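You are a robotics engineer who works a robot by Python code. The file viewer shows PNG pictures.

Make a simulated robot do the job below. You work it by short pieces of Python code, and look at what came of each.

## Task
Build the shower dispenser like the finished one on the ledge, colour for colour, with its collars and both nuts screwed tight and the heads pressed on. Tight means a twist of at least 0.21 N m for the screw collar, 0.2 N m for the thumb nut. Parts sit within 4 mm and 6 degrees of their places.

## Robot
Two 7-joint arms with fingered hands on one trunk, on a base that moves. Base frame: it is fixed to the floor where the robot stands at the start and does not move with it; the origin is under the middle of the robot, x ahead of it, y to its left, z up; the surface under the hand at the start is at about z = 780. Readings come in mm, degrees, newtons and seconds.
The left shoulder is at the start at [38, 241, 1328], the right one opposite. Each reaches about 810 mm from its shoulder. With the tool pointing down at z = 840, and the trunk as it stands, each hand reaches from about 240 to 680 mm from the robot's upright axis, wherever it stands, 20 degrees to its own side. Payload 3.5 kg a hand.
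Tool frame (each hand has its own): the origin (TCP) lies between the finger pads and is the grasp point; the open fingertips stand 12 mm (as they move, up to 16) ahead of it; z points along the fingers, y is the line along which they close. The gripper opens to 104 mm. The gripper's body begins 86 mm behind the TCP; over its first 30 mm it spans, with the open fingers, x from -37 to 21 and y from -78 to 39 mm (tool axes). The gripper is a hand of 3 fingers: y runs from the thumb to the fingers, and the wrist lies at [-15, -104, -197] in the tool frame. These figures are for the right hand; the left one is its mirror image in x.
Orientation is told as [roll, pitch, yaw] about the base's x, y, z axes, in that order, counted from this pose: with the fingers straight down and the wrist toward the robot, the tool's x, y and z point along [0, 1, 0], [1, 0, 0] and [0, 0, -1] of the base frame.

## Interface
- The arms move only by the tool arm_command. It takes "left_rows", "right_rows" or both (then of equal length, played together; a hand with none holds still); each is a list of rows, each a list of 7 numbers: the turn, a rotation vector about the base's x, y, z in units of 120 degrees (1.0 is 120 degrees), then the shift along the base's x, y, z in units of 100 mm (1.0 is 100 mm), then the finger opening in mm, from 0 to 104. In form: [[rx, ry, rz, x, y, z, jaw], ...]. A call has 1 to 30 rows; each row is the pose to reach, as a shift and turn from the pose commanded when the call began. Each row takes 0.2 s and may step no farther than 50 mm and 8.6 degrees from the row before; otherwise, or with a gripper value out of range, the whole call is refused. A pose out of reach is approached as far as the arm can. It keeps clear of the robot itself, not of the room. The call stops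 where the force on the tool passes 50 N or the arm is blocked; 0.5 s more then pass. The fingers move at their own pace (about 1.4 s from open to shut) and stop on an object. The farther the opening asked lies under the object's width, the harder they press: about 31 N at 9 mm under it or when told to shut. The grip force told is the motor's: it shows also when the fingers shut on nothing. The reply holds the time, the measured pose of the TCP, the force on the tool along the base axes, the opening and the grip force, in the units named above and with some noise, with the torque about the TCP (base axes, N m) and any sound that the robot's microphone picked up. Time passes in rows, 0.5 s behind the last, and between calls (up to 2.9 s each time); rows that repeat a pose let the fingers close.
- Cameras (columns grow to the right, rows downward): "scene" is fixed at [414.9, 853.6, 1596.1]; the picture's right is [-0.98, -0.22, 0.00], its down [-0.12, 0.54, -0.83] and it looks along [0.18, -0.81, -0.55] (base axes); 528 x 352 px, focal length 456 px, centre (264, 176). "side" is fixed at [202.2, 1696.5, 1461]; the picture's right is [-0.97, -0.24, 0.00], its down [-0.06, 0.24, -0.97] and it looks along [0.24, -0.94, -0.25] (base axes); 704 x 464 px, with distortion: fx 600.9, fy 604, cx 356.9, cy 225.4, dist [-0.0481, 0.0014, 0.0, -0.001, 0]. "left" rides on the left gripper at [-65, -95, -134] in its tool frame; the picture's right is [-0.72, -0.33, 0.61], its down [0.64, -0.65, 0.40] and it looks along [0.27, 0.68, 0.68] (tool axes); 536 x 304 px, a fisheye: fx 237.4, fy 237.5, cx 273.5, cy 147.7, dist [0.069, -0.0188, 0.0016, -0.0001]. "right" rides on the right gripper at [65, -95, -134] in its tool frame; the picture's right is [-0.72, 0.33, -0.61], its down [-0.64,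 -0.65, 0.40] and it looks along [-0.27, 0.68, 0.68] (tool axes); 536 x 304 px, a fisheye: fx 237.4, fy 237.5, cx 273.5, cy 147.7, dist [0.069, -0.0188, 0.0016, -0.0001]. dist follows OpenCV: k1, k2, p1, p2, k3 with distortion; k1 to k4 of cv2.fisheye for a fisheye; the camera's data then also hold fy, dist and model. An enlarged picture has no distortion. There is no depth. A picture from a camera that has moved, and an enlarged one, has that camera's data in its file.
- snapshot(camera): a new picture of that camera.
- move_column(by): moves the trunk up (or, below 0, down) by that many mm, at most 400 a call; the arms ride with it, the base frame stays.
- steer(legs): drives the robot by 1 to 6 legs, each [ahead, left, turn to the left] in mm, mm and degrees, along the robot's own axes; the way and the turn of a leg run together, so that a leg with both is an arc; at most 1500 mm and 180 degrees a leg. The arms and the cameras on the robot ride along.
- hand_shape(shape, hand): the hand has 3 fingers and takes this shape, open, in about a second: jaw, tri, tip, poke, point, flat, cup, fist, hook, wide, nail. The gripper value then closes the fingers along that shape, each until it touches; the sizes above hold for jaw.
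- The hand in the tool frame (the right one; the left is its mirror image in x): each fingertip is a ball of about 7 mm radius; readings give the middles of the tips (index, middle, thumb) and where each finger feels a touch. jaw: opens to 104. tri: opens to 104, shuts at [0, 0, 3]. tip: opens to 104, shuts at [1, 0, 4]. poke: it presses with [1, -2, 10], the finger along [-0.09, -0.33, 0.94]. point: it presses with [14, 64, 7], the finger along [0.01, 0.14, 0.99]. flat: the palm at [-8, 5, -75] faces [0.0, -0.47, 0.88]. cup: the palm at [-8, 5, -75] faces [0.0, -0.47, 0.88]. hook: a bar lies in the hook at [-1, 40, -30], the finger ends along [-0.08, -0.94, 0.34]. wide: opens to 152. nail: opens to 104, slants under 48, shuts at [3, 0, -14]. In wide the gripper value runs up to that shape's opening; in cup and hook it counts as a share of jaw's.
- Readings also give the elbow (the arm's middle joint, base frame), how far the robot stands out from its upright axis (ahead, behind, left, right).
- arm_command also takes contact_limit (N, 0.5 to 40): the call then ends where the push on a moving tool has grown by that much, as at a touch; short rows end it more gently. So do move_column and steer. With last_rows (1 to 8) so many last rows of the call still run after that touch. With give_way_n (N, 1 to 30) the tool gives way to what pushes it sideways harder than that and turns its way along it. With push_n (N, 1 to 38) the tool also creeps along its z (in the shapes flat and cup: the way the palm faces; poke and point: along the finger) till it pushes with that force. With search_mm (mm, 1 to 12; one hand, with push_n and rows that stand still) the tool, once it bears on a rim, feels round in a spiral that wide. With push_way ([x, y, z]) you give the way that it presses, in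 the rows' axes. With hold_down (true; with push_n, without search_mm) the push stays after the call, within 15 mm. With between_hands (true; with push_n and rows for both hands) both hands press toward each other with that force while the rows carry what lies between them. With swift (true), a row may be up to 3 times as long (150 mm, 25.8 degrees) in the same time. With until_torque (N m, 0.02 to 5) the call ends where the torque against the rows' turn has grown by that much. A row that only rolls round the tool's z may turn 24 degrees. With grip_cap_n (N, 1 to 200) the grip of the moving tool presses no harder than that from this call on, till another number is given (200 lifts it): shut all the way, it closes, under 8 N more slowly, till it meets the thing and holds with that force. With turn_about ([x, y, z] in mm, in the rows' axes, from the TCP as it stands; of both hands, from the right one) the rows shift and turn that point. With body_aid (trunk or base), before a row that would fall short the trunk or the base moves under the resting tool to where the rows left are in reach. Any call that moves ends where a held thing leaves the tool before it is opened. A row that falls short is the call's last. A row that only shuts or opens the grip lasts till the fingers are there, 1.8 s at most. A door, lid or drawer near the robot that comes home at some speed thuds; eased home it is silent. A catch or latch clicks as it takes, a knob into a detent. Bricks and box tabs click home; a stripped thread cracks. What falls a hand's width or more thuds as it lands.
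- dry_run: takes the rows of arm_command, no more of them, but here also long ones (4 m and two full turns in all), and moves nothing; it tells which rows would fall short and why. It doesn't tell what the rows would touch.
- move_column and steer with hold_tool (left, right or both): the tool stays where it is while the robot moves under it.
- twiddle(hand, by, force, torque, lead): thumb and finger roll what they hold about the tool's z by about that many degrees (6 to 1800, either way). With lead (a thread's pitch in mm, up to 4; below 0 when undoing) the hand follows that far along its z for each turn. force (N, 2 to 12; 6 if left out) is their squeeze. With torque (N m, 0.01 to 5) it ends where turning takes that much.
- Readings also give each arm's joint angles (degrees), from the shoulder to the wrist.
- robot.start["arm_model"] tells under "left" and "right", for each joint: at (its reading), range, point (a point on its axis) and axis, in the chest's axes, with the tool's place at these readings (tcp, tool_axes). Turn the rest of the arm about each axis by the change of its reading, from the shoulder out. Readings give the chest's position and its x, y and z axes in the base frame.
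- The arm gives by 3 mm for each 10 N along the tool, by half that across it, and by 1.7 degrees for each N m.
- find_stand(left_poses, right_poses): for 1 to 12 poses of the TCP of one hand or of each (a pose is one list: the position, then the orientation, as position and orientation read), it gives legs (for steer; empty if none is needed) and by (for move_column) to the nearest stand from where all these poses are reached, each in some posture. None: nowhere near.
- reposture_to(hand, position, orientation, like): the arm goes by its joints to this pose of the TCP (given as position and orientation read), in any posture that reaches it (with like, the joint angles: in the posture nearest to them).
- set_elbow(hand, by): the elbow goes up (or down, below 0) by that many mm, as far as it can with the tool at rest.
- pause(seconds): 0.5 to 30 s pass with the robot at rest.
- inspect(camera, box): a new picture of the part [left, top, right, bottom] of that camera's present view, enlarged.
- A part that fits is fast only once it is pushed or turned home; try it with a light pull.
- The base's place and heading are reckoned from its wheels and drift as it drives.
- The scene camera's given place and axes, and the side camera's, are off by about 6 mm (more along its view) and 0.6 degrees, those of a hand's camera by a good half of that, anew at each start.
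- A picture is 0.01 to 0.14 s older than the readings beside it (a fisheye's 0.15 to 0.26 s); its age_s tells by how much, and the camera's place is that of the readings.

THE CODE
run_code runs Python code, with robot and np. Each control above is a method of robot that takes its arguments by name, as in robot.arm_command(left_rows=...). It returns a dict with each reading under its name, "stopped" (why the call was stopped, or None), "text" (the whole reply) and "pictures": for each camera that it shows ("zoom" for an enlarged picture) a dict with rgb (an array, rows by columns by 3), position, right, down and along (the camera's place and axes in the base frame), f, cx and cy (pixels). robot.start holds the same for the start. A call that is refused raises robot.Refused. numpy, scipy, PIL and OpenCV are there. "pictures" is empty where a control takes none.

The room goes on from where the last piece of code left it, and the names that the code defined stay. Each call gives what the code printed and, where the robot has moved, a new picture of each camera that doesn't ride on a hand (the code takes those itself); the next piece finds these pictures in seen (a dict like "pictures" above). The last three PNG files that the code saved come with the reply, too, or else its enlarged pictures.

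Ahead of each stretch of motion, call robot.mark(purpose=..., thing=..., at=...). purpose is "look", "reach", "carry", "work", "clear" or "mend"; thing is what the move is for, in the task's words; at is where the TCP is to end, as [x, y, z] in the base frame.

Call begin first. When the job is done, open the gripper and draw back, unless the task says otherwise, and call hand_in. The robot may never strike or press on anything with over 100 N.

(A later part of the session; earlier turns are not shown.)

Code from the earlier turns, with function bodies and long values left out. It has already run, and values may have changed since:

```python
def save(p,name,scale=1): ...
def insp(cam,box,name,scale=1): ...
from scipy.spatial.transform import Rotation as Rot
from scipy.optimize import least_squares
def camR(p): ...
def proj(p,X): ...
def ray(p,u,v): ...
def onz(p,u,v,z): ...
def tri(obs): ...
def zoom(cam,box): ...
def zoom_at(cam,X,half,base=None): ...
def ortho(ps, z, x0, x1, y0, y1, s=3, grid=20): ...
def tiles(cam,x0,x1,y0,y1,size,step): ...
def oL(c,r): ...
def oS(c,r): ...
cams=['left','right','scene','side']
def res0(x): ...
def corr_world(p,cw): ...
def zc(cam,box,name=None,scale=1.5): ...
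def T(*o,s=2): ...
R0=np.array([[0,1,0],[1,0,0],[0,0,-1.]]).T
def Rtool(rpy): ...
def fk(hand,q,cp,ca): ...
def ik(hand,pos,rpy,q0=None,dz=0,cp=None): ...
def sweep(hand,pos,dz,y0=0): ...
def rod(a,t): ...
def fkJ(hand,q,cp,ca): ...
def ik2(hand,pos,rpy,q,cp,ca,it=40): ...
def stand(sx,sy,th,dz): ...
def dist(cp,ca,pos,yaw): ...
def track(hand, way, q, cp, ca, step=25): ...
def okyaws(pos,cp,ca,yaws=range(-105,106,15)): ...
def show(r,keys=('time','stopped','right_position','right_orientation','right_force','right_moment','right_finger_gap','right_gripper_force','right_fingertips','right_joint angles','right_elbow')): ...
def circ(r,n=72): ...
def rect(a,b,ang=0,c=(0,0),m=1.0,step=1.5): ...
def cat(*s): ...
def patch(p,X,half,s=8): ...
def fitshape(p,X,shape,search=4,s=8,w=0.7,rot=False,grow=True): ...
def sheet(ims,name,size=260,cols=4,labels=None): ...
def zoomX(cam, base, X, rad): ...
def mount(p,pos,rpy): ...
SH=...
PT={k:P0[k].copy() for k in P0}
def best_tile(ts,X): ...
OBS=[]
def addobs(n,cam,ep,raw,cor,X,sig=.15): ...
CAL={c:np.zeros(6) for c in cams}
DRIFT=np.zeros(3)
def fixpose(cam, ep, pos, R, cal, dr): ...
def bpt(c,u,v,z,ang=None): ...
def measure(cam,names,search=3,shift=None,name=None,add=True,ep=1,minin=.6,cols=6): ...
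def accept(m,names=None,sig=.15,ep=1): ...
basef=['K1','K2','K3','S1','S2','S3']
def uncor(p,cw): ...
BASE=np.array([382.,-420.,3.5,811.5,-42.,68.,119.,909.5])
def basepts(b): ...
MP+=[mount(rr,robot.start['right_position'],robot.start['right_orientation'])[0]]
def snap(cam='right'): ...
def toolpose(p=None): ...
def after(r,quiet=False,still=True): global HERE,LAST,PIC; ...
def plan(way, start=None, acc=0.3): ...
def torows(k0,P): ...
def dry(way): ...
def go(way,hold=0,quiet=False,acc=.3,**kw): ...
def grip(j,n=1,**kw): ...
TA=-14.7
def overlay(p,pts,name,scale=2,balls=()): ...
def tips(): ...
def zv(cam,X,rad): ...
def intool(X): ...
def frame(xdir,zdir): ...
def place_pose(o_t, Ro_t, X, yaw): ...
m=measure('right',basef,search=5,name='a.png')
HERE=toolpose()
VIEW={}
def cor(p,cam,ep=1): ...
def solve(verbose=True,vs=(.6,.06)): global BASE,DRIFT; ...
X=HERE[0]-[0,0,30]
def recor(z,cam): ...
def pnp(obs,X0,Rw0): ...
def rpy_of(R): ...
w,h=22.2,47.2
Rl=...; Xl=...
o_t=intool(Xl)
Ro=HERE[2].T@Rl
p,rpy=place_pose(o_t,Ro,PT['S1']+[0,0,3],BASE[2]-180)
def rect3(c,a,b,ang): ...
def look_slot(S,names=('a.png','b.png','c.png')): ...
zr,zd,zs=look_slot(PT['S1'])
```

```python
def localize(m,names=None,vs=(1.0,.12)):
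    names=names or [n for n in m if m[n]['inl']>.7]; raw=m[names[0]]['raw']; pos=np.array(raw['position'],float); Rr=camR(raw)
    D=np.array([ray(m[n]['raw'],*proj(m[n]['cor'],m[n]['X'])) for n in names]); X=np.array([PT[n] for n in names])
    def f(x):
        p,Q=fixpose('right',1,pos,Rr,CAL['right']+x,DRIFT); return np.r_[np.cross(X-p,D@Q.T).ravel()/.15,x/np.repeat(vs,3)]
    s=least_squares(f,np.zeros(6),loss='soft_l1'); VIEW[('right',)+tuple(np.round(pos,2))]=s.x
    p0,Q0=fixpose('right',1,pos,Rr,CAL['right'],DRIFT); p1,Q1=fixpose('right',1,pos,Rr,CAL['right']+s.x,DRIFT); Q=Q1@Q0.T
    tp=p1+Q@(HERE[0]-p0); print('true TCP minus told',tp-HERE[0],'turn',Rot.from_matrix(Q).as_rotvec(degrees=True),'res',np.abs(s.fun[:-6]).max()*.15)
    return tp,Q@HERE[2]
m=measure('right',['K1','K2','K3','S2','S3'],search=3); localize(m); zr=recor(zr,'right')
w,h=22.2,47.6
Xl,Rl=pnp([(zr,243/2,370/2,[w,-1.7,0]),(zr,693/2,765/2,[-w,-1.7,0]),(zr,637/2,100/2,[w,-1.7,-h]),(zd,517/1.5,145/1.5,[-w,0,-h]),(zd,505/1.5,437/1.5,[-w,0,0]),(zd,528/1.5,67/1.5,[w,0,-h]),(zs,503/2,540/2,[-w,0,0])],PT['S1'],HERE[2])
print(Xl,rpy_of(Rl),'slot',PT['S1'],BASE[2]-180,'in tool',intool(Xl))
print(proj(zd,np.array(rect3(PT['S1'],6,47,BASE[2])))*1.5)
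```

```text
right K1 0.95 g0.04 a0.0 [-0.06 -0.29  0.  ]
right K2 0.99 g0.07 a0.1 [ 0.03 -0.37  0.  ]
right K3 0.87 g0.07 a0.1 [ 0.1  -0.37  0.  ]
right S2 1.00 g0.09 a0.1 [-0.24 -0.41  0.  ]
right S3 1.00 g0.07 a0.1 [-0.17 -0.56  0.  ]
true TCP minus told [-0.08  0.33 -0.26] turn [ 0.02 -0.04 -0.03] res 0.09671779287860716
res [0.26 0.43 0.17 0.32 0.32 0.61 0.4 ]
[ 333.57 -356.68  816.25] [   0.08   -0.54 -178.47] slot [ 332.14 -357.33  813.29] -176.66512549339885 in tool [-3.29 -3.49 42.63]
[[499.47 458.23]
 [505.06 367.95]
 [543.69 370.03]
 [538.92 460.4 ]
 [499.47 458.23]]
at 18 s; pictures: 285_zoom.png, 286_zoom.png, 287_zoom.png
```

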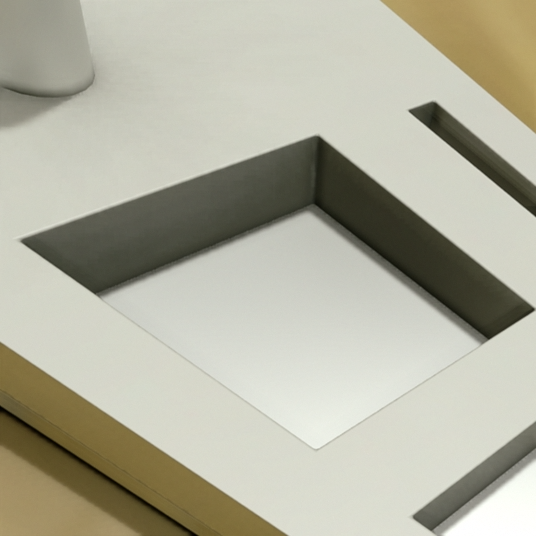

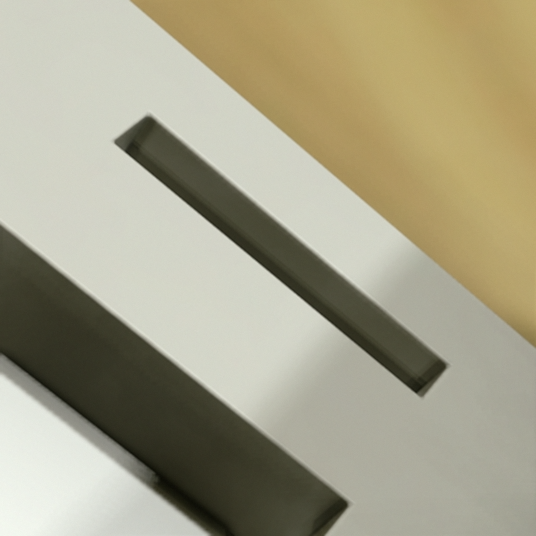

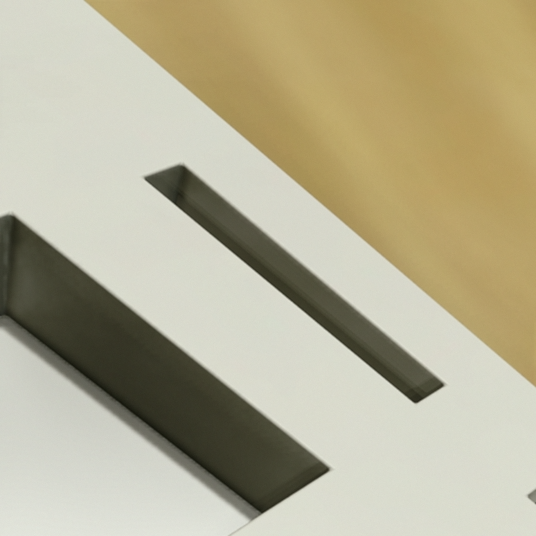

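```python
p=HERE[0]+[-1.7,-.7,0]; rpy=HERE[1]+[0,0,1.5]
go([dict(p=p+[0,0,-.3],rpy=rpy,v=.03),dict(p=p+[0,0,-6],v=.05),dict(p=p+[0,0,-29],v=.09)],contact_limit=4)
zr,zd,zs=look_slot(PT['S1'])
```

```text
t 22.1 stopped: stopped in row 15 (right hand): the force on the tool changed by as much as was asked; the commanded pose now lies on the row's line, as far along as the tool got | pos [ 332.2  -359.65  831.16] rpy [   0.25   -5.09 -171.48] read [333.5, -358.7, 830.5] F [0.6, -0.3, 0.2] M [0.01, -0.02, -0.04] gap 0.0 grip 30.5
    right_fingertips: [[5.3, 5.4, 4.1], [-11.3, 5.4, 3.6], [-0.8, -6.8, 1.8]] | right_touch: [[4.8, 2.6, 3.3], [-12.1, 1.4, 2.8], [-0.5, -2.4, 2.5]] | right_joint angles: [42.2, -0.7, 84.8, 82.3, -79.0, -97.7, 104.1] | right joints allow a turn about the tool's z of: [90.0, -40.0] | stopped in row 15 (right hand): the force on the tool changed by as much as was asked; the commanded pose now lies on the row's line, as far along as the tool got
at 22 s; pictures: scene, side, a.png, b.png, c.png
```

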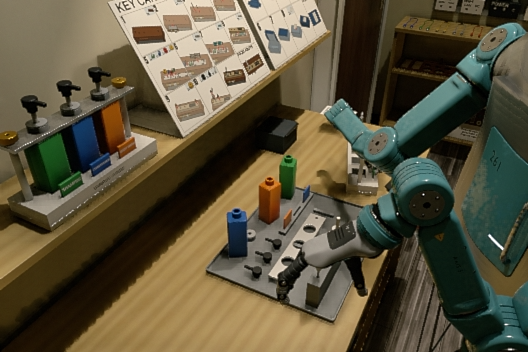

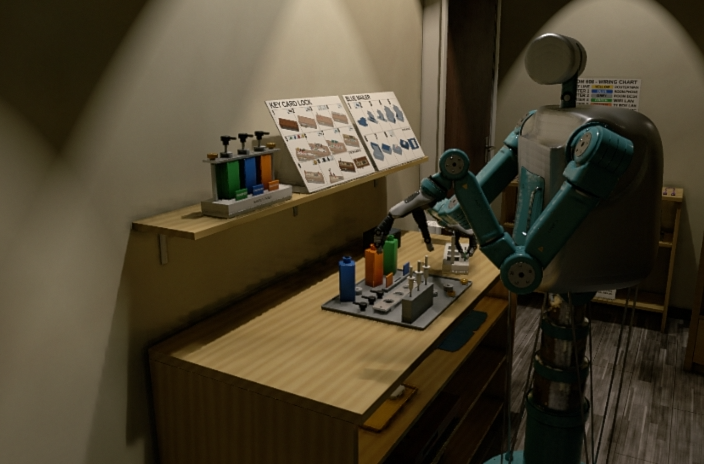

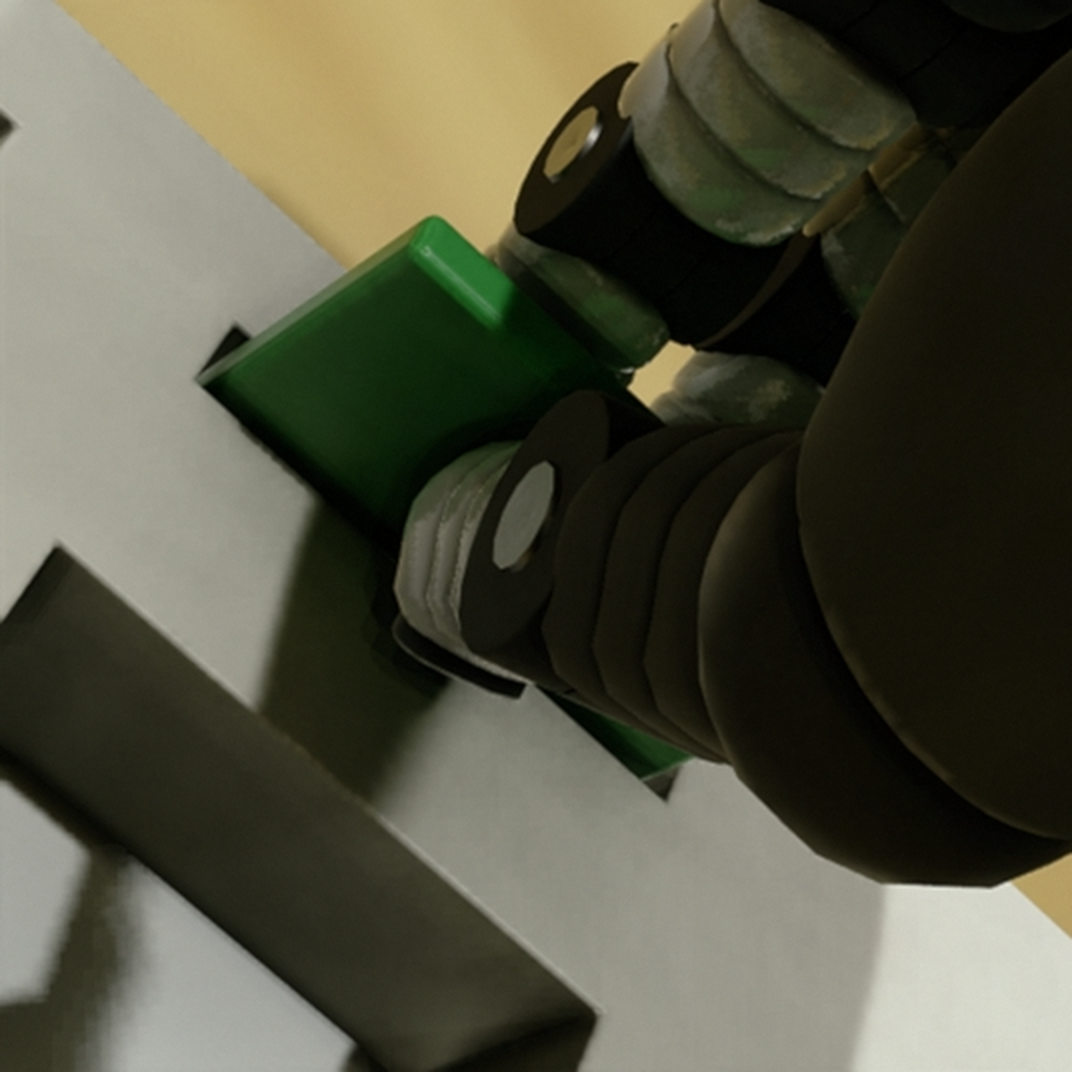

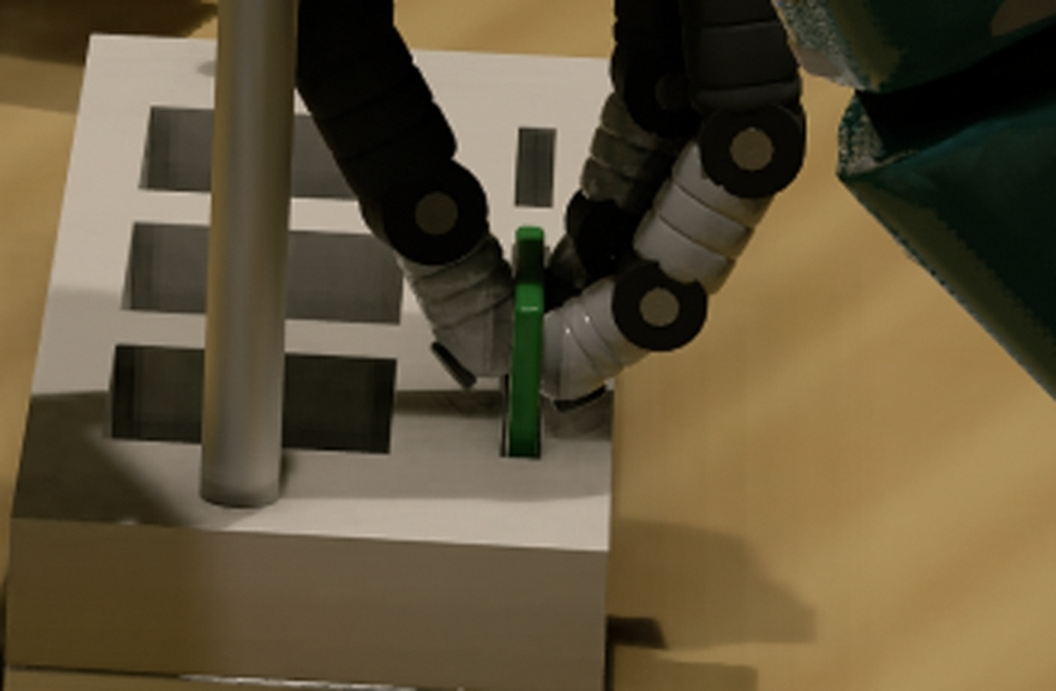

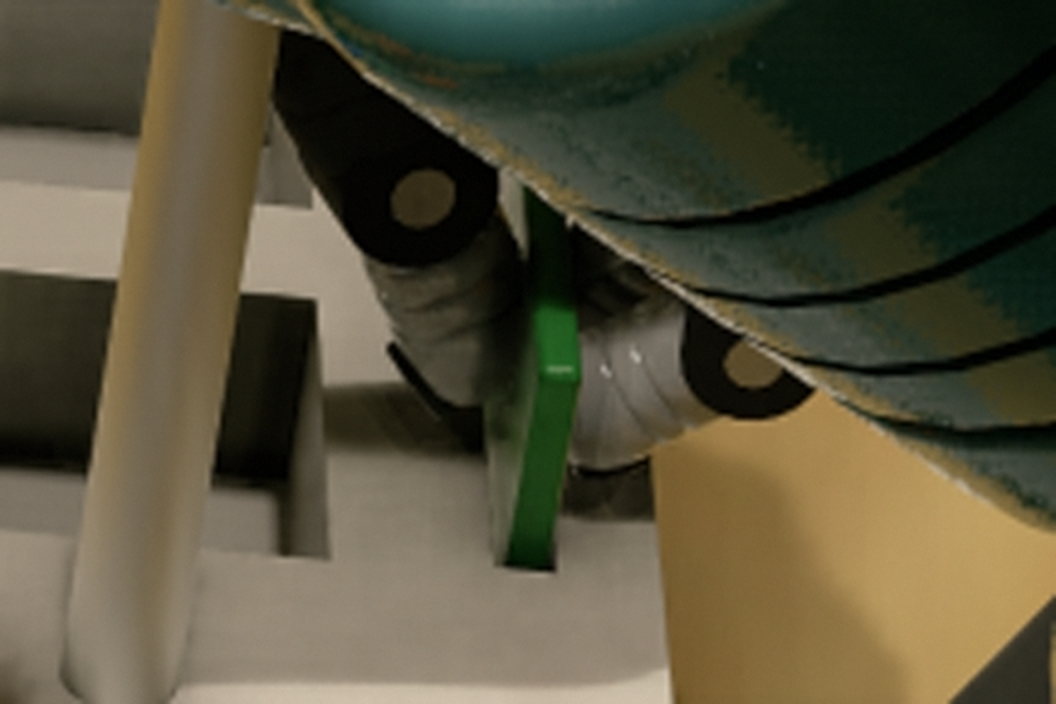

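```python
print({k:PT[k] for k in('gN','oN','bN','H2','cA','n1')})
robot.mark(purpose='clear',thing='green label',at=[HERE[0][0],HERE[0][1],900])
grip(18,1)
G=PT['gN']; x,y=HERE[0][:2]
robot.mark(purpose='reach',thing='green bottle',at=[G[0],G[1],882])
way=[dict(p=[x+1.5,y,860],v=.5,r=8),dict(p=[x+3,y-3,935],yaw=-166,r=20),dict(p=[395,-380,975],yaw=-115,r=30),dict(p=[480,-310,985],yaw=-55,jaw=60,r=40),dict(p=[G[0],G[1],975],yaw=-10,jaw=68,r=25),dict(p=[G[0],G[1],940],yaw=-4.5)]
k0,P=plan(way); t_=robot.dry_run(right_rows=torows(k0,P)[:30])['text']; print(len(P),t_)
if 'every row' in t_:
    go(way)
    m=measure('right',['PR','H3','H2','gN','oN','cA'],search=3); localize(m,['PR','H3','H2','oN'])
    zr=zv('right',G-[0,0,30],55); save(zr,'a.png',1.5)
    ortho([zr],G[2]-15,G[0]-40,G[0]+40,G[1]-40,G[1]+40,10,10).save('b.png')
    save(zv('side',PT['S1']+[0,0,12],36),'c.png')
```

```text
{'gN': array([ 576.39, -231.43,  917.55]), 'oN': array([ 605.55, -111.73,  917.36]), 'bN': array([655.13,  37.43, 917.31]), 'H2': array([506.21, -11.03, 798.34]), 'cA': array([639.  , -23.23, 798.48]), 'n1': array([351.01, -69.94, 797.46])}
t 23.3 stopped: None | pos [ 332.39 -359.42  830.84] rpy [   0.21   -5.09 -171.45] read [333.6, -358.5, 830.2] F [0.5, -0.5, -0.8] M [0.01, 0.02, 0.02] gap 18.6 grip 0.0
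    right_mean force: [0.17, -0.05, 0.65] | right_fingertips: [[5.7, 15.9, 3.4], [-11.1, 16.0, 3.4], [-0.5, -17.0, 2.5]] | right_joint angles: [42.2, -0.7, 84.8, 82.2, -78.9, -97.7, 104.1] | right joints allow a turn about the tool's z of: [90.0, -40.0]
25 every row is in reach
right fingertips at the last pose, as now bent (base frame): [[593.0, -227.0, 937.0], [592.0, -243.0, 937.0], [560.0, -230.0, 938.0]]
t 28.6 stopped: None | pos [ 575.08 -232.1   941.51] rpy [-0.06 -0.29 -4.45] read [574.8, -230.7, 939.8] F [-0.1, -0.6, -0.6] M [0.02, 0.02, -0.02] gap 66.0 grip 0.0
    right_fingertips: [[6.2, 40.6, 4.2], [-11.6, 40.3, 3.6], [-0.7, -42.5, 2.6]] | right_joint angles: [12.1, 17.5, 28.9, 106.1, 16.3, -84.3, -4.7] | right joints allow a turn about the tool's z of: [180.0, -140.0]
right PR 1.00 g0.05 a0.0 [ 0.6  -1.43  0.  ]
right H3 0.99 g-0.08 a-0.0 [-0.07 -2.    0.  ]
right H2 0.78 g-0.12 a0.0 [-0.75 -2.71  0.  ]
right gN 0.83 g-0.34 a-0.0 [-0.85  0.95  0.  ]
right oN 0.87 g-0.29 a0.0 [-2.21 -0.56  0.  ]
right cA 0.71 g-0.28 a0.0 [-1.82 -0.97  0.  ]
true TCP minus told [-1.15 -0.29  2.69] turn [ 0.26 -0.03 -0.39] res 0.16105650810508632
at 29 s; pictures: scene, side, a.png, b.png, c.png
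```

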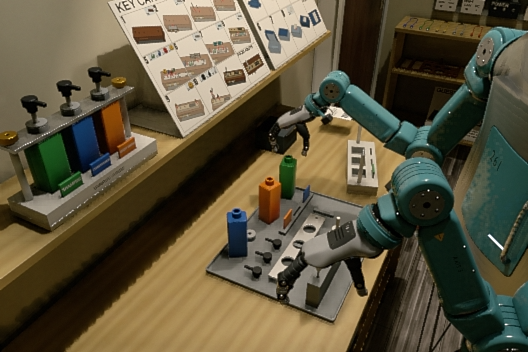

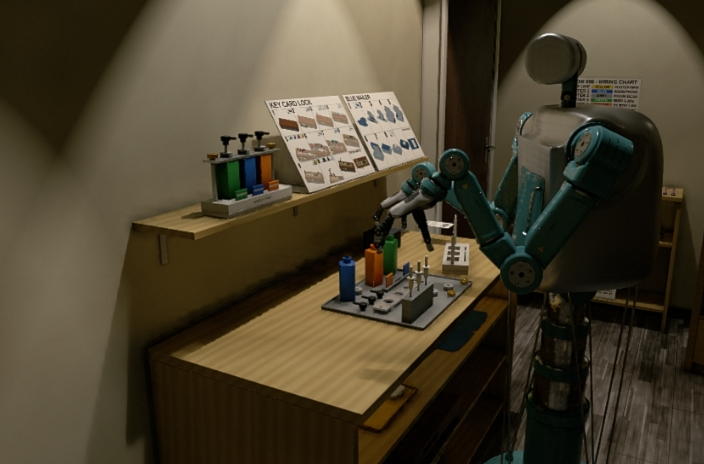

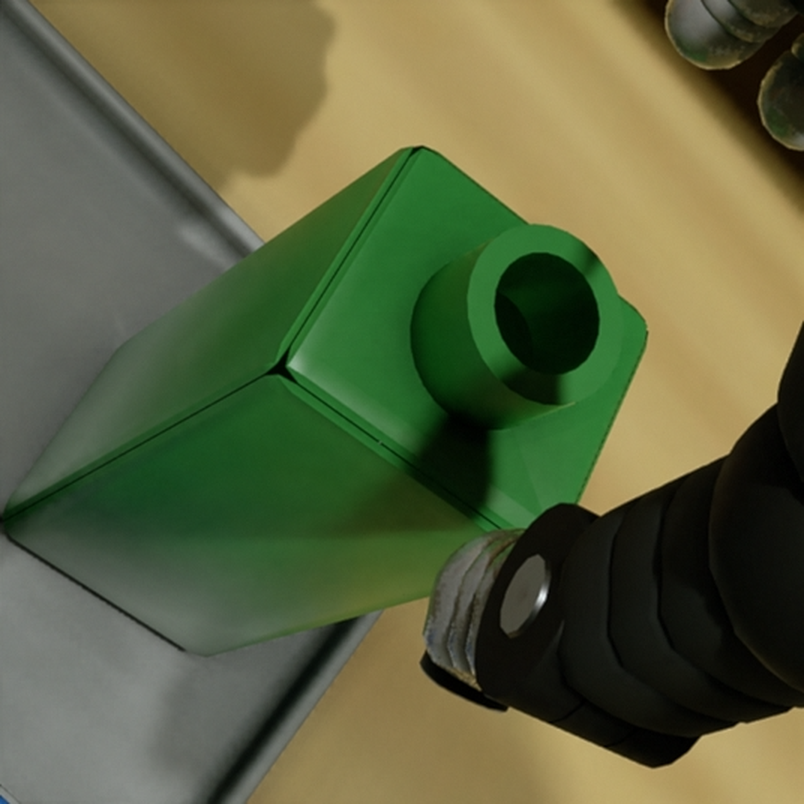

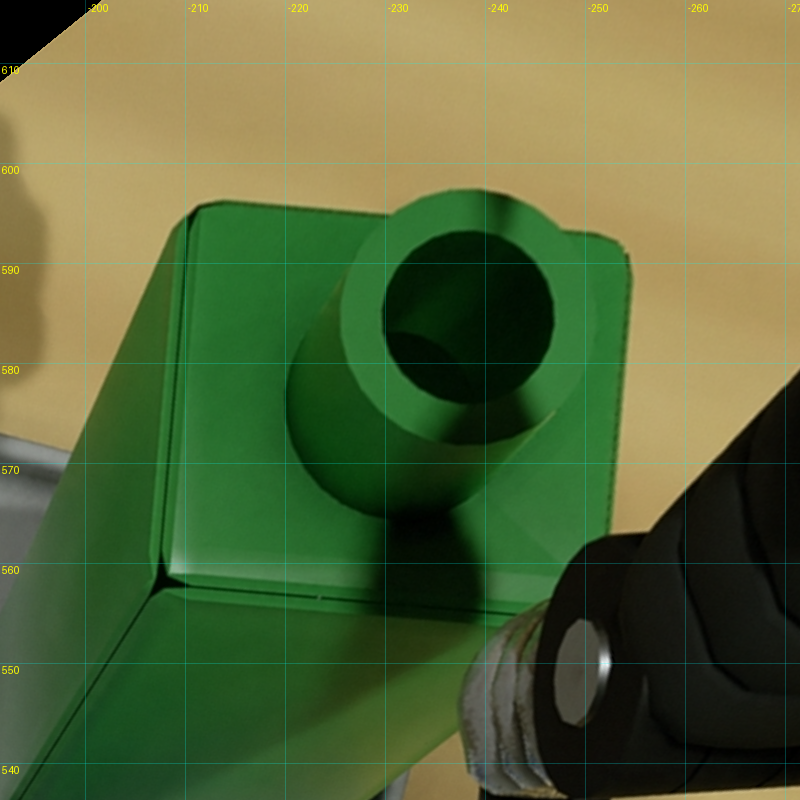

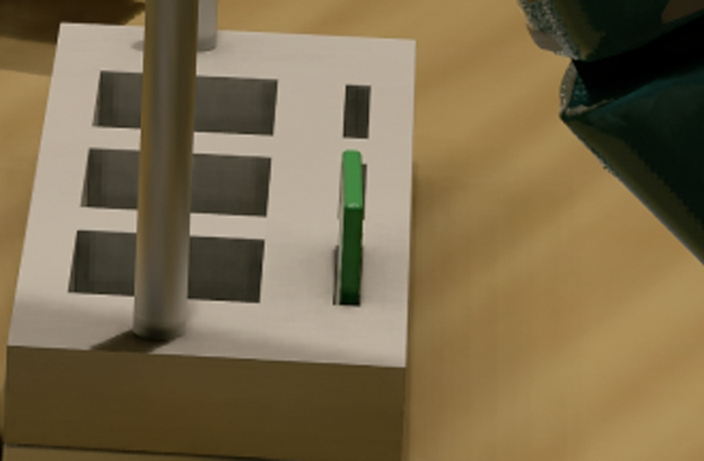

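```python
G=PT['gN']
go([dict(p=[G[0],G[1],910],yaw=-4.6,v=.5,r=8),dict(p=[G[0],G[1],882],v=.35)])
grip(20,2)
z0=HERE[0].copy(); gt=intool(G); print('neck in tool',gt)
robot.mark(purpose='carry',thing='green bottle',at=[PT['K1'][0],PT['K1'][1],888])
K=PT['K1']
go([dict(d=[0,0,55],v=.45,r=20),dict(p=[450,-352,940],yaw=BASE[2],v=.8,r=40),dict(p=[K[0],K[1],935],v=.5,r=15),dict(p=[K[0],K[1],922],v=.3)],hold=2)
m=measure('right',['S1','K1'],search=3,name='c.png')
save(PIC,'a.png',2); save(zv('side',K+[0,0,55],85),'b.png',1.5); save(zv('scene',K+[0,0,55],85),'c.png',2)
```

```text
t 29.9 stopped: None | pos [ 577.23 -232.63  881.23] rpy [-0.13  0.14 -4.43] read [578.0, -231.2, 882.0] F [-0.4, -0.5, 0.4] M [-0.03, 0.01, 0.02] gap 66.0 grip 0.0
    right_fingertips: [[6.2, 40.6, 4.2], [-11.6, 40.3, 3.6], [-0.7, -42.5, 2.6]] | right_joint angles: [9.7, 15.3, 27.9, 98.0, 15.4, -73.4, -6.5] | right joints allow a turn about the tool's z of: [150.0, -110.0]
t 31.3 stopped: None | pos [ 577.07 -232.64  881.33] rpy [-0.16  0.13 -4.44] read [577.8, -231.4, 882.1] F [0.5, -0.1, 0.2] M [-0.01, 0.0, 0.01] gap 32.1 grip 31.6
    right_mean force: [0.11, 0.21, 0.22] | right_fingertips: [[5.9, 24.5, 3.6], [-12.8, 23.7, 3.9], [0.1, -25.7, 2.7]] | right_touch: [[5.9, 20.3, 3.9], [-10.8, 19.8, 3.7], [-0.8, -22.6, 3.1]] | right_joint angles: [9.6, 15.3, 28.0, 98.0, 15.4, -73.4, -6.5] | right joints allow a turn about the tool's z of: [150.0, -110.0]
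neck in tool [  1.05  -0.85 -36.23]
t 34.2 stopped: None | pos [ 374.25 -355.41  921.71] rpy [-0.02 -0.08  3.01] read [376.6, -353.9, 921.4] F [-0.5, -0.3, -1.1] M [0.02, 0.0, 0.0] gap 31.7 grip 30.5
    right_mean force: [0.02, -0.54, -0.66] | right_fingertips: [[5.9, 24.5, 3.6], [-10.4, 23.9, 4.3], [-0.6, -25.7, 2.8]] | right_touch: [[5.5, 20.4, 3.6], [-10.7, 20.4, 4.1], [-1.9, -22.0, 3.4]] | right_joint angles: [-18.9, 13.0, 63.7, 117.5, 50.0, -84.3, -32.3] | right joints allow a turn about the tool's z of: [270.0, -190.0]
right S1 0.83 g0.22 a1.3 [-0.54 -1.81  0.  ]
right K1 0.51 g0.09 a0.1 [-0.3 -1.8  0. ]
at 34 s; pictures: scene, side, a.png, b.png, c.png
```

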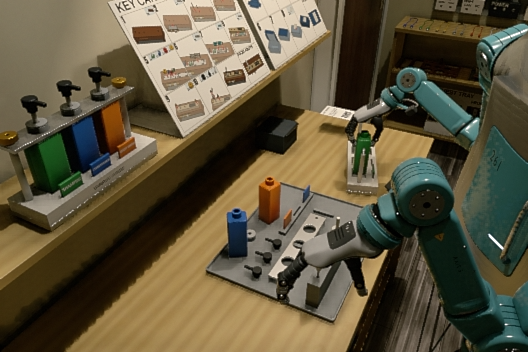

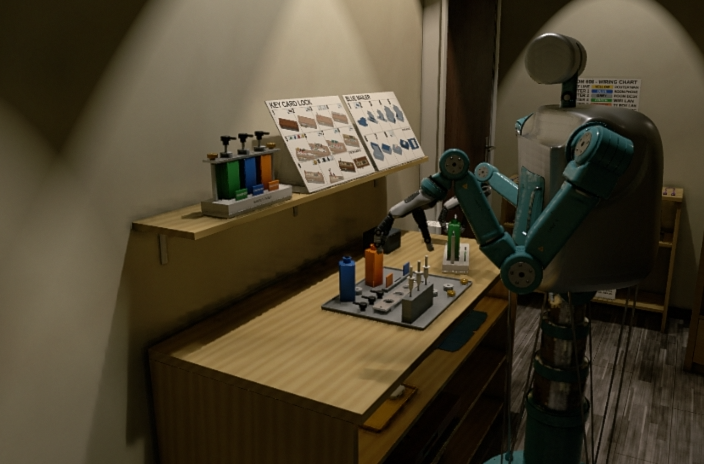

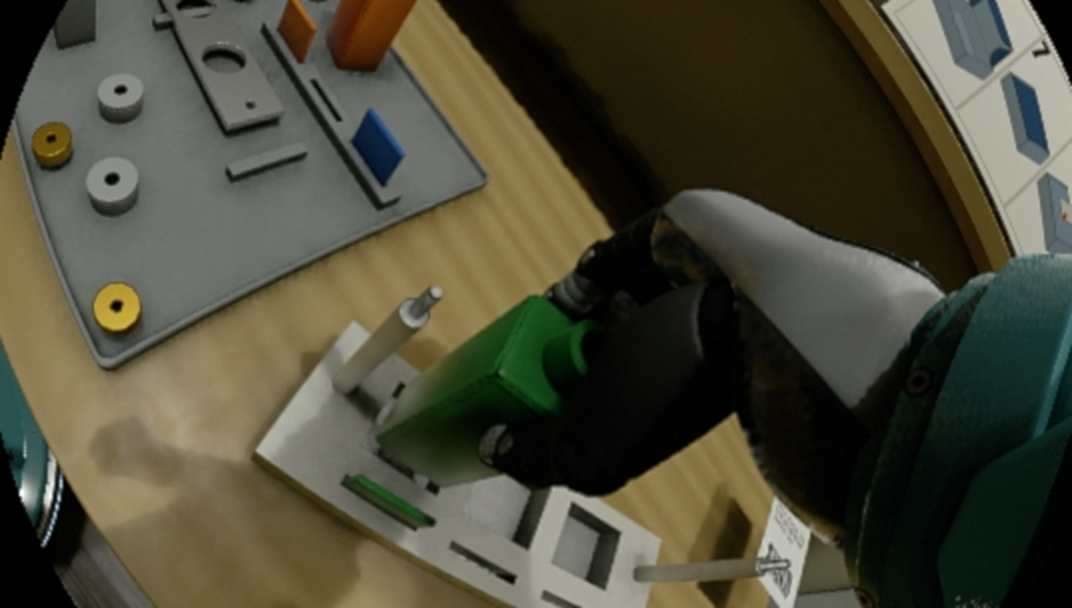

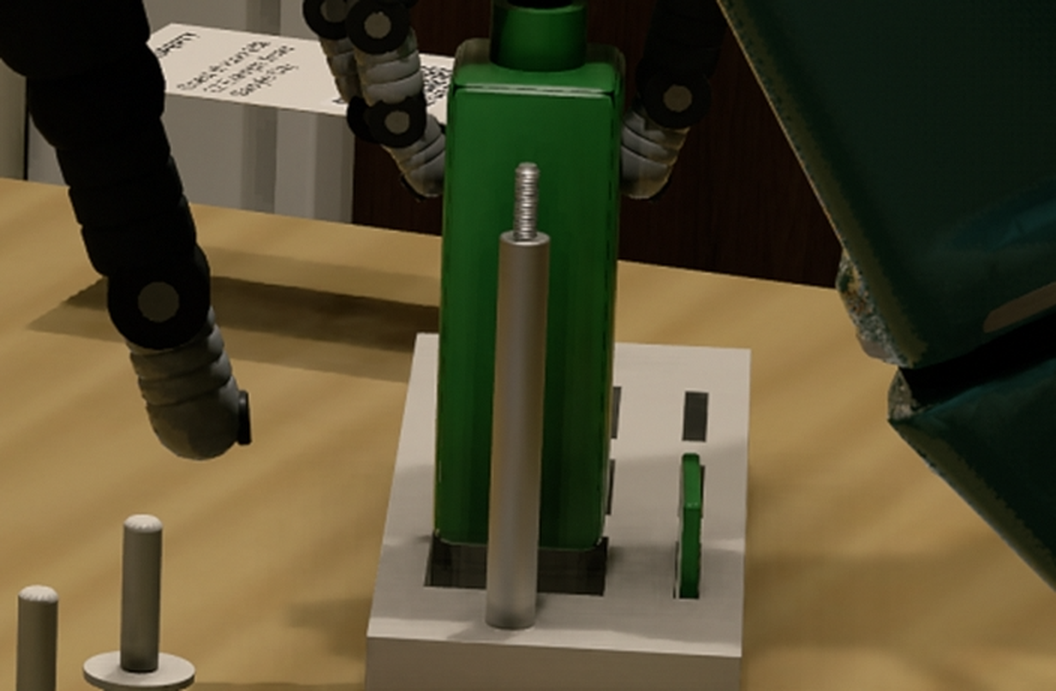

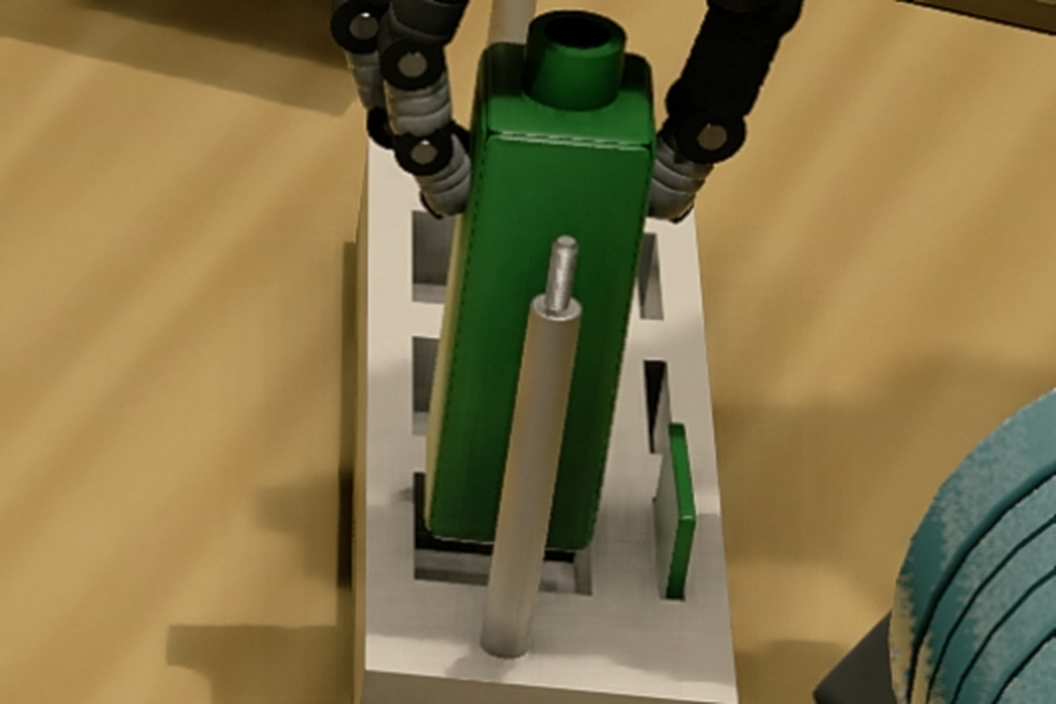

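```python
SH['T1']=SH['T2']=circ(6,40)
m=measure('right',['S2','K3','cB','cC','n1','n2','PR','H3','T1'],search=3,name='c.png'); localize(m,[n for n in m if m[n]['inl']>.7 and n!='T1'])
zr=zv('right',K+[-15,0,15],50); 
def box3(c,a,b,ang,z): return rect3(np.r_[c[:2],z],a,b,ang)
overlay(zr,[box3(K,44,50,BASE[2],K[2]),box3(K,41.5,47.5,BASE[2],823)],'a.png',2)
zd=zv('side',K+[0,0,10],40); overlay(zd,[box3(K,41.5,47.5,BASE[2],823)],'b.png',1.5)
```

```text
right S2 0.69 g0.07 a0.1 [-0.14 -1.73  0.  ]
right K3 1.00 g0.09 a0.1 [ 0.01 -1.84  0.  ]
right cB 0.84 g-0.15 a0.0 [-0.64 -2.44  0.  ]
right cC 0.86 g-0.15 a0.0 [-0.49 -2.03  0.  ]
right n1 0.82 g0.12 a0.0 [-0.47 -2.12  0.  ]
right n2 0.88 g-0.07 a0.0 [-0.4  -1.96  0.  ]
right PR 1.00 g-0.02 a0.0 [-0.74 -2.16  0.  ]
right H3 0.97 g0.04 a0.0 [-0.76 -2.23  0.  ]
right T1 0.95 g-0.22 a0.0 [-0.36 -1.71  0.  ]
true TCP minus told [0.09 1.57 0.14] turn [ 0.1  -0.04 -0.02] res 0.10467504338407707
at 34 s; pictures: c.png, a.png, b.png
```

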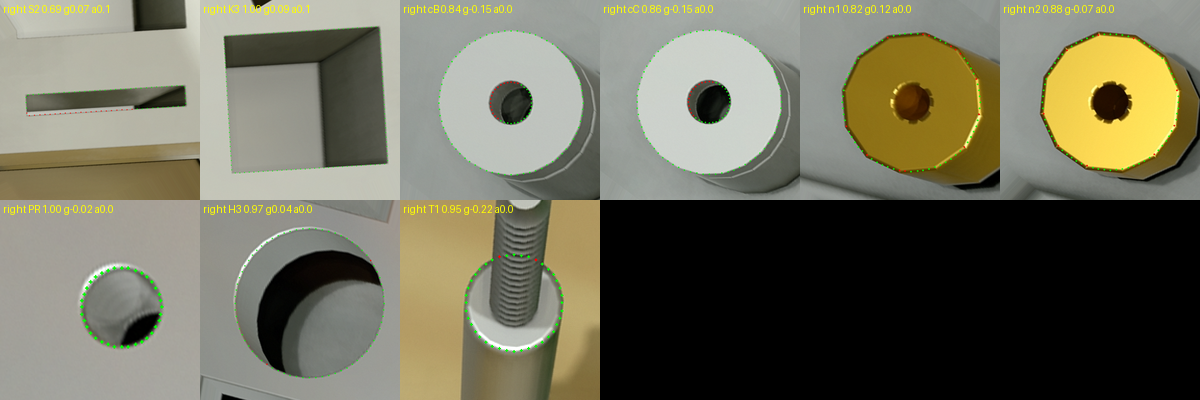

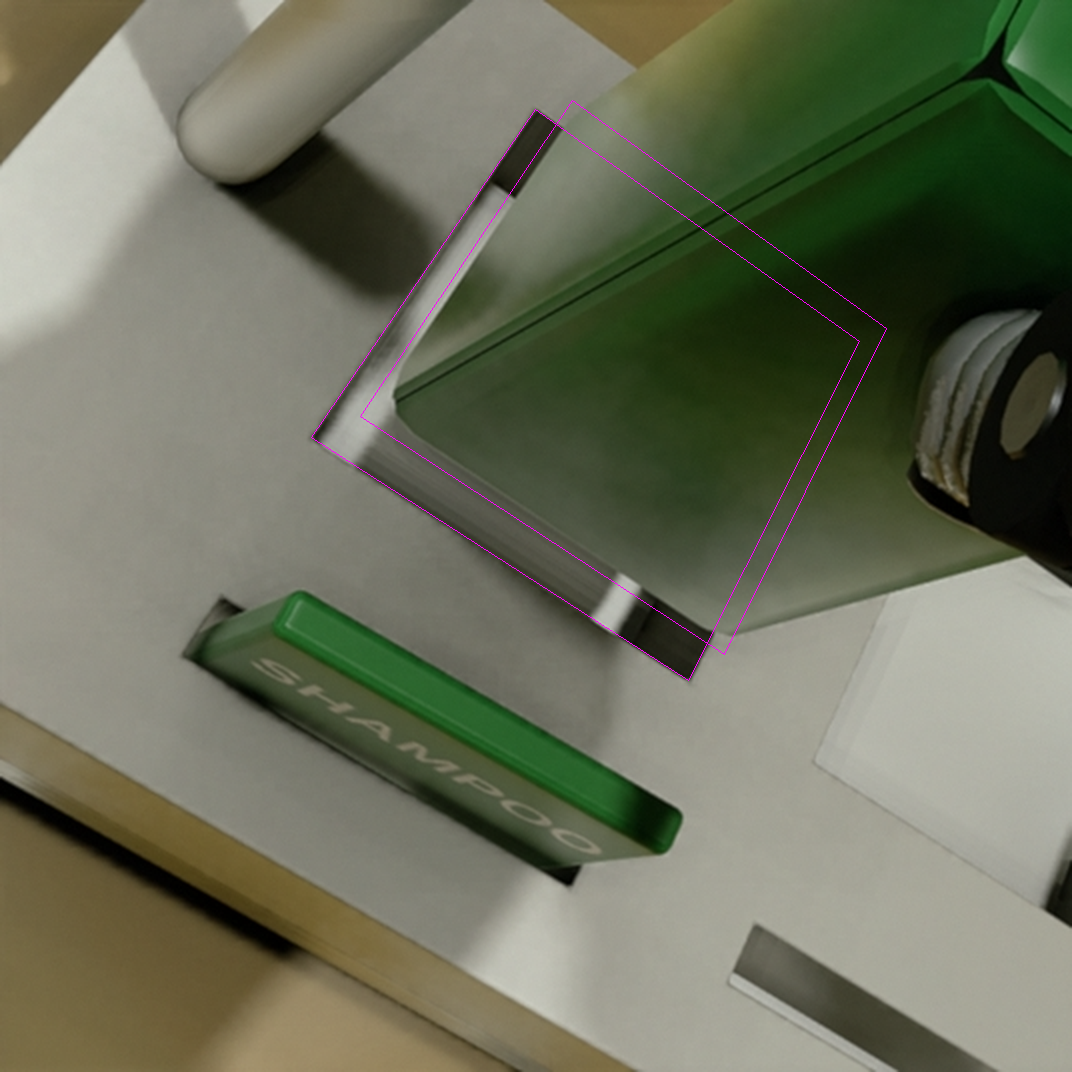

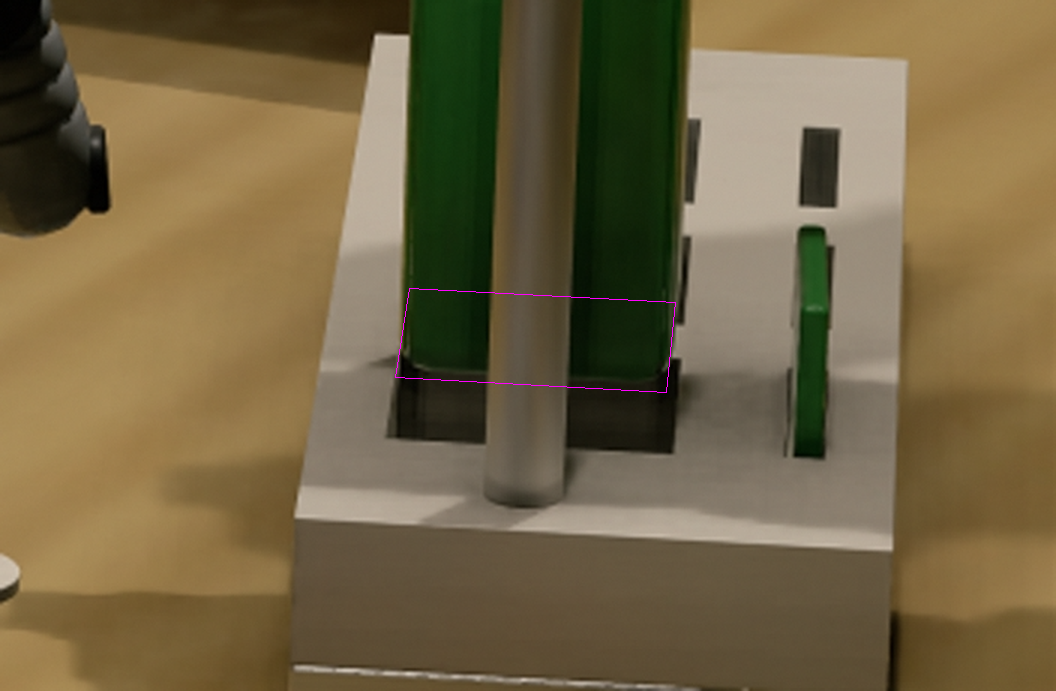

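```python
accept(m,['K3','cB','cC','n1','n2','PR','H3','T1'])
p=HERE[0]+[.6,-1.5,0]
go([dict(p=p+[0,0,-5],yaw=BASE[2],v=.08),dict(p=p+[0,0,-39],v=.11)],contact_limit=6)
save(zv('side',K+[0,0,55],85),'b.png',1.5)
```

```text
t 36.8 stopped: stopped in row 9 (right hand): the force on the tool changed by as much as was asked; the commanded pose now lies on the row's line, as far along as the tool got | pos [ 376.46 -354.05  887.73] rpy [ 0.09 -0.09  3.6 ] read [376.3, -355.3, 887.8] F [-0.9, -0.3, 1.5] M [0.02, 0.02, 0.0] gap 31.4 grip 30.8
    right_fingertips: [[5.9, 24.5, 3.6], [-10.4, 23.9, 4.3], [-0.6, -25.7, 2.8]] | right_touch: [[5.7, 20.8, 4.3], [-11.3, 19.4, 3.9], [-1.3, -22.3, 2.9]] | right_joint angles: [-18.8, 11.3, 61.5, 112.6, 49.0, -79.2, -36.6] | right joints allow a turn about the tool's z of: [50.0, -180.0] | stopped in row 9 (right hand): the force on the tool changed by as much as was asked; the commanded pose now lies on the row's line, as far along as the tool got
at 37 s; pictures: scene, side, b.png
```

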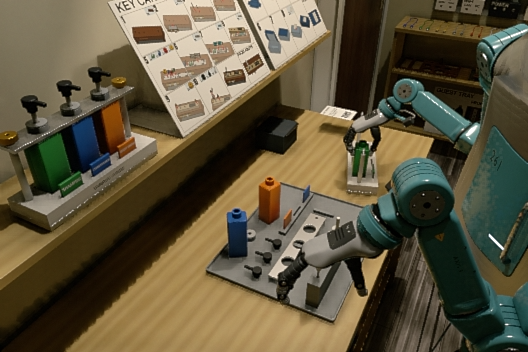

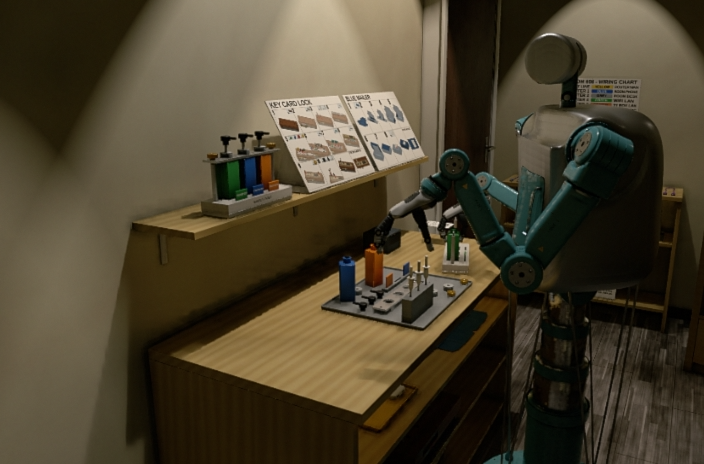

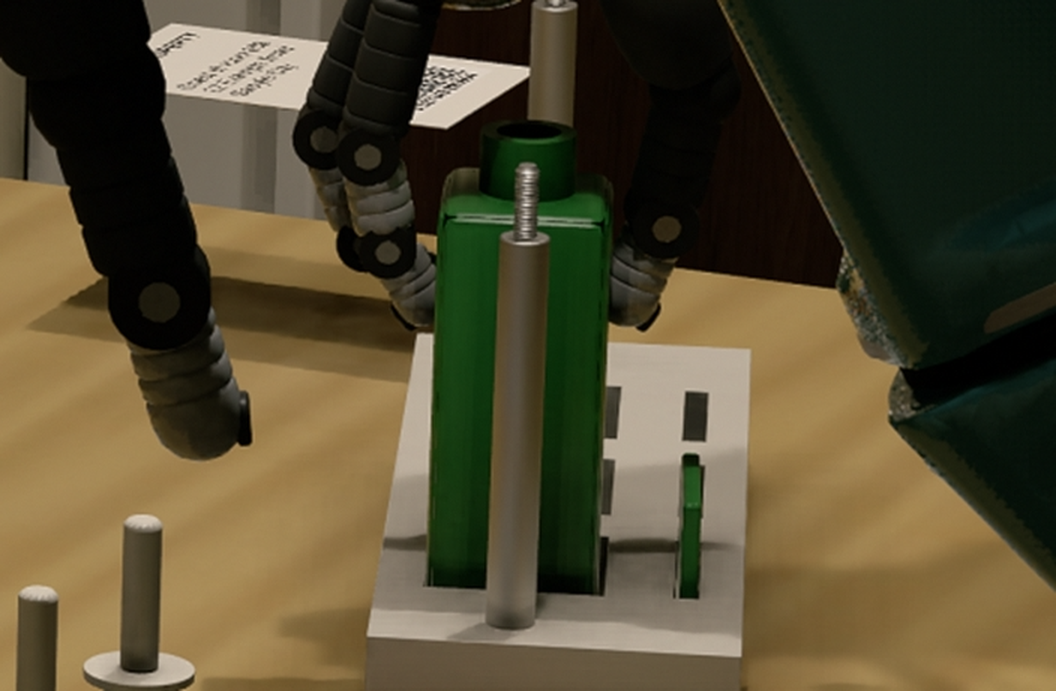

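```python
robot.mark(purpose='clear',thing='green bottle',at=[HERE[0][0],HERE[0][1],950])
grip(62,1)
Lb=np.array([516.8,-211.4,830])
robot.mark(purpose='reach',thing='blue label',at=[Lb[0],Lb[1],824.5])
go([dict(d=[0,0,66],v=.6,r=15),dict(p=[445,-300,958],yaw=-5,jaw=40,r=35),dict(p=[Lb[0],Lb[1],905],yaw=TA,jaw=22,r=25),dict(p=[Lb[0],Lb[1],852],v=.6)],hold=2)
m=measure('right',['PR','H3','H2','oN','cA'],search=3); tp,_=localize(m); print(tp)
zr=zv('right',Lb,45); ortho([zr],830,Lb[0]-30,Lb[0]+30,Lb[1]-40,Lb[1]+40,12,5).save('a.png')
overlay(zv('side',HERE[0]-[0,0,15],40),[rect3(Lb,4,45,TA)],'b.png',1.5,[(t,7) for t in tips()])
```

```text
t 38.1 stopped: None | pos [ 376.53 -354.13  887.39] rpy [ 0.11 -0.08  3.62] read [376.3, -355.2, 887.4] F [-0.9, 1.1, -0.4] M [-0.02, -0.01, -0.01] gap 61.8 grip 0.1
    right_mean force: [-0.11, -0.16, 0.64] | right_fingertips: [[5.9, 38.0, 4.6], [-10.3, 37.8, 4.1], [-0.6, -39.0, 3.1]] | right_joint angles: [-18.8, 11.2, 61.5, 112.5, 49.0, -79.1, -36.6] | right joints allow a turn about the tool's z of: [50.0, -180.0]
t 41.0 stopped: None | pos [ 515.41 -212.54  851.47] rpy [ -0.11   0.37 -14.68] read [515.7, -211.7, 851.1] F [0.5, 0.9, 0.6] M [0.0, -0.02, -0.03] gap 23.4 grip 0.1
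    right_mean force: [-0.01, 0.07, 0.16] | right_fingertips: [[6.0, 18.0, 3.6], [-11.1, 17.5, 3.9], [-0.3, -18.2, 2.4]] | right_joint angles: [-4.3, 12.7, 22.6, 109.1, 7.4, -70.0, 12.9] | right joints allow a turn about the tool's z of: [190.0, -200.0]
right PR 0.89 g0.09 a0.0 [-0.26  0.66  0.  ]
right H3 0.99 g0.08 a0.0 [-0.5   0.52  0.  ]
right H2 0.97 g0.01 a0.0 [-0.61  0.29  0.  ]
right cA 0.90 g-0.14 a0.0 [-1.1   0.34  0.  ]
true TCP minus told [ 0.16 -0.68  0.63] turn [ 0.01 -0.03 -0.04] res 0.10438841879805238
[ 515.57 -213.22  852.1 ]
at 41 s; pictures: scene, side, a.png, b.png
```

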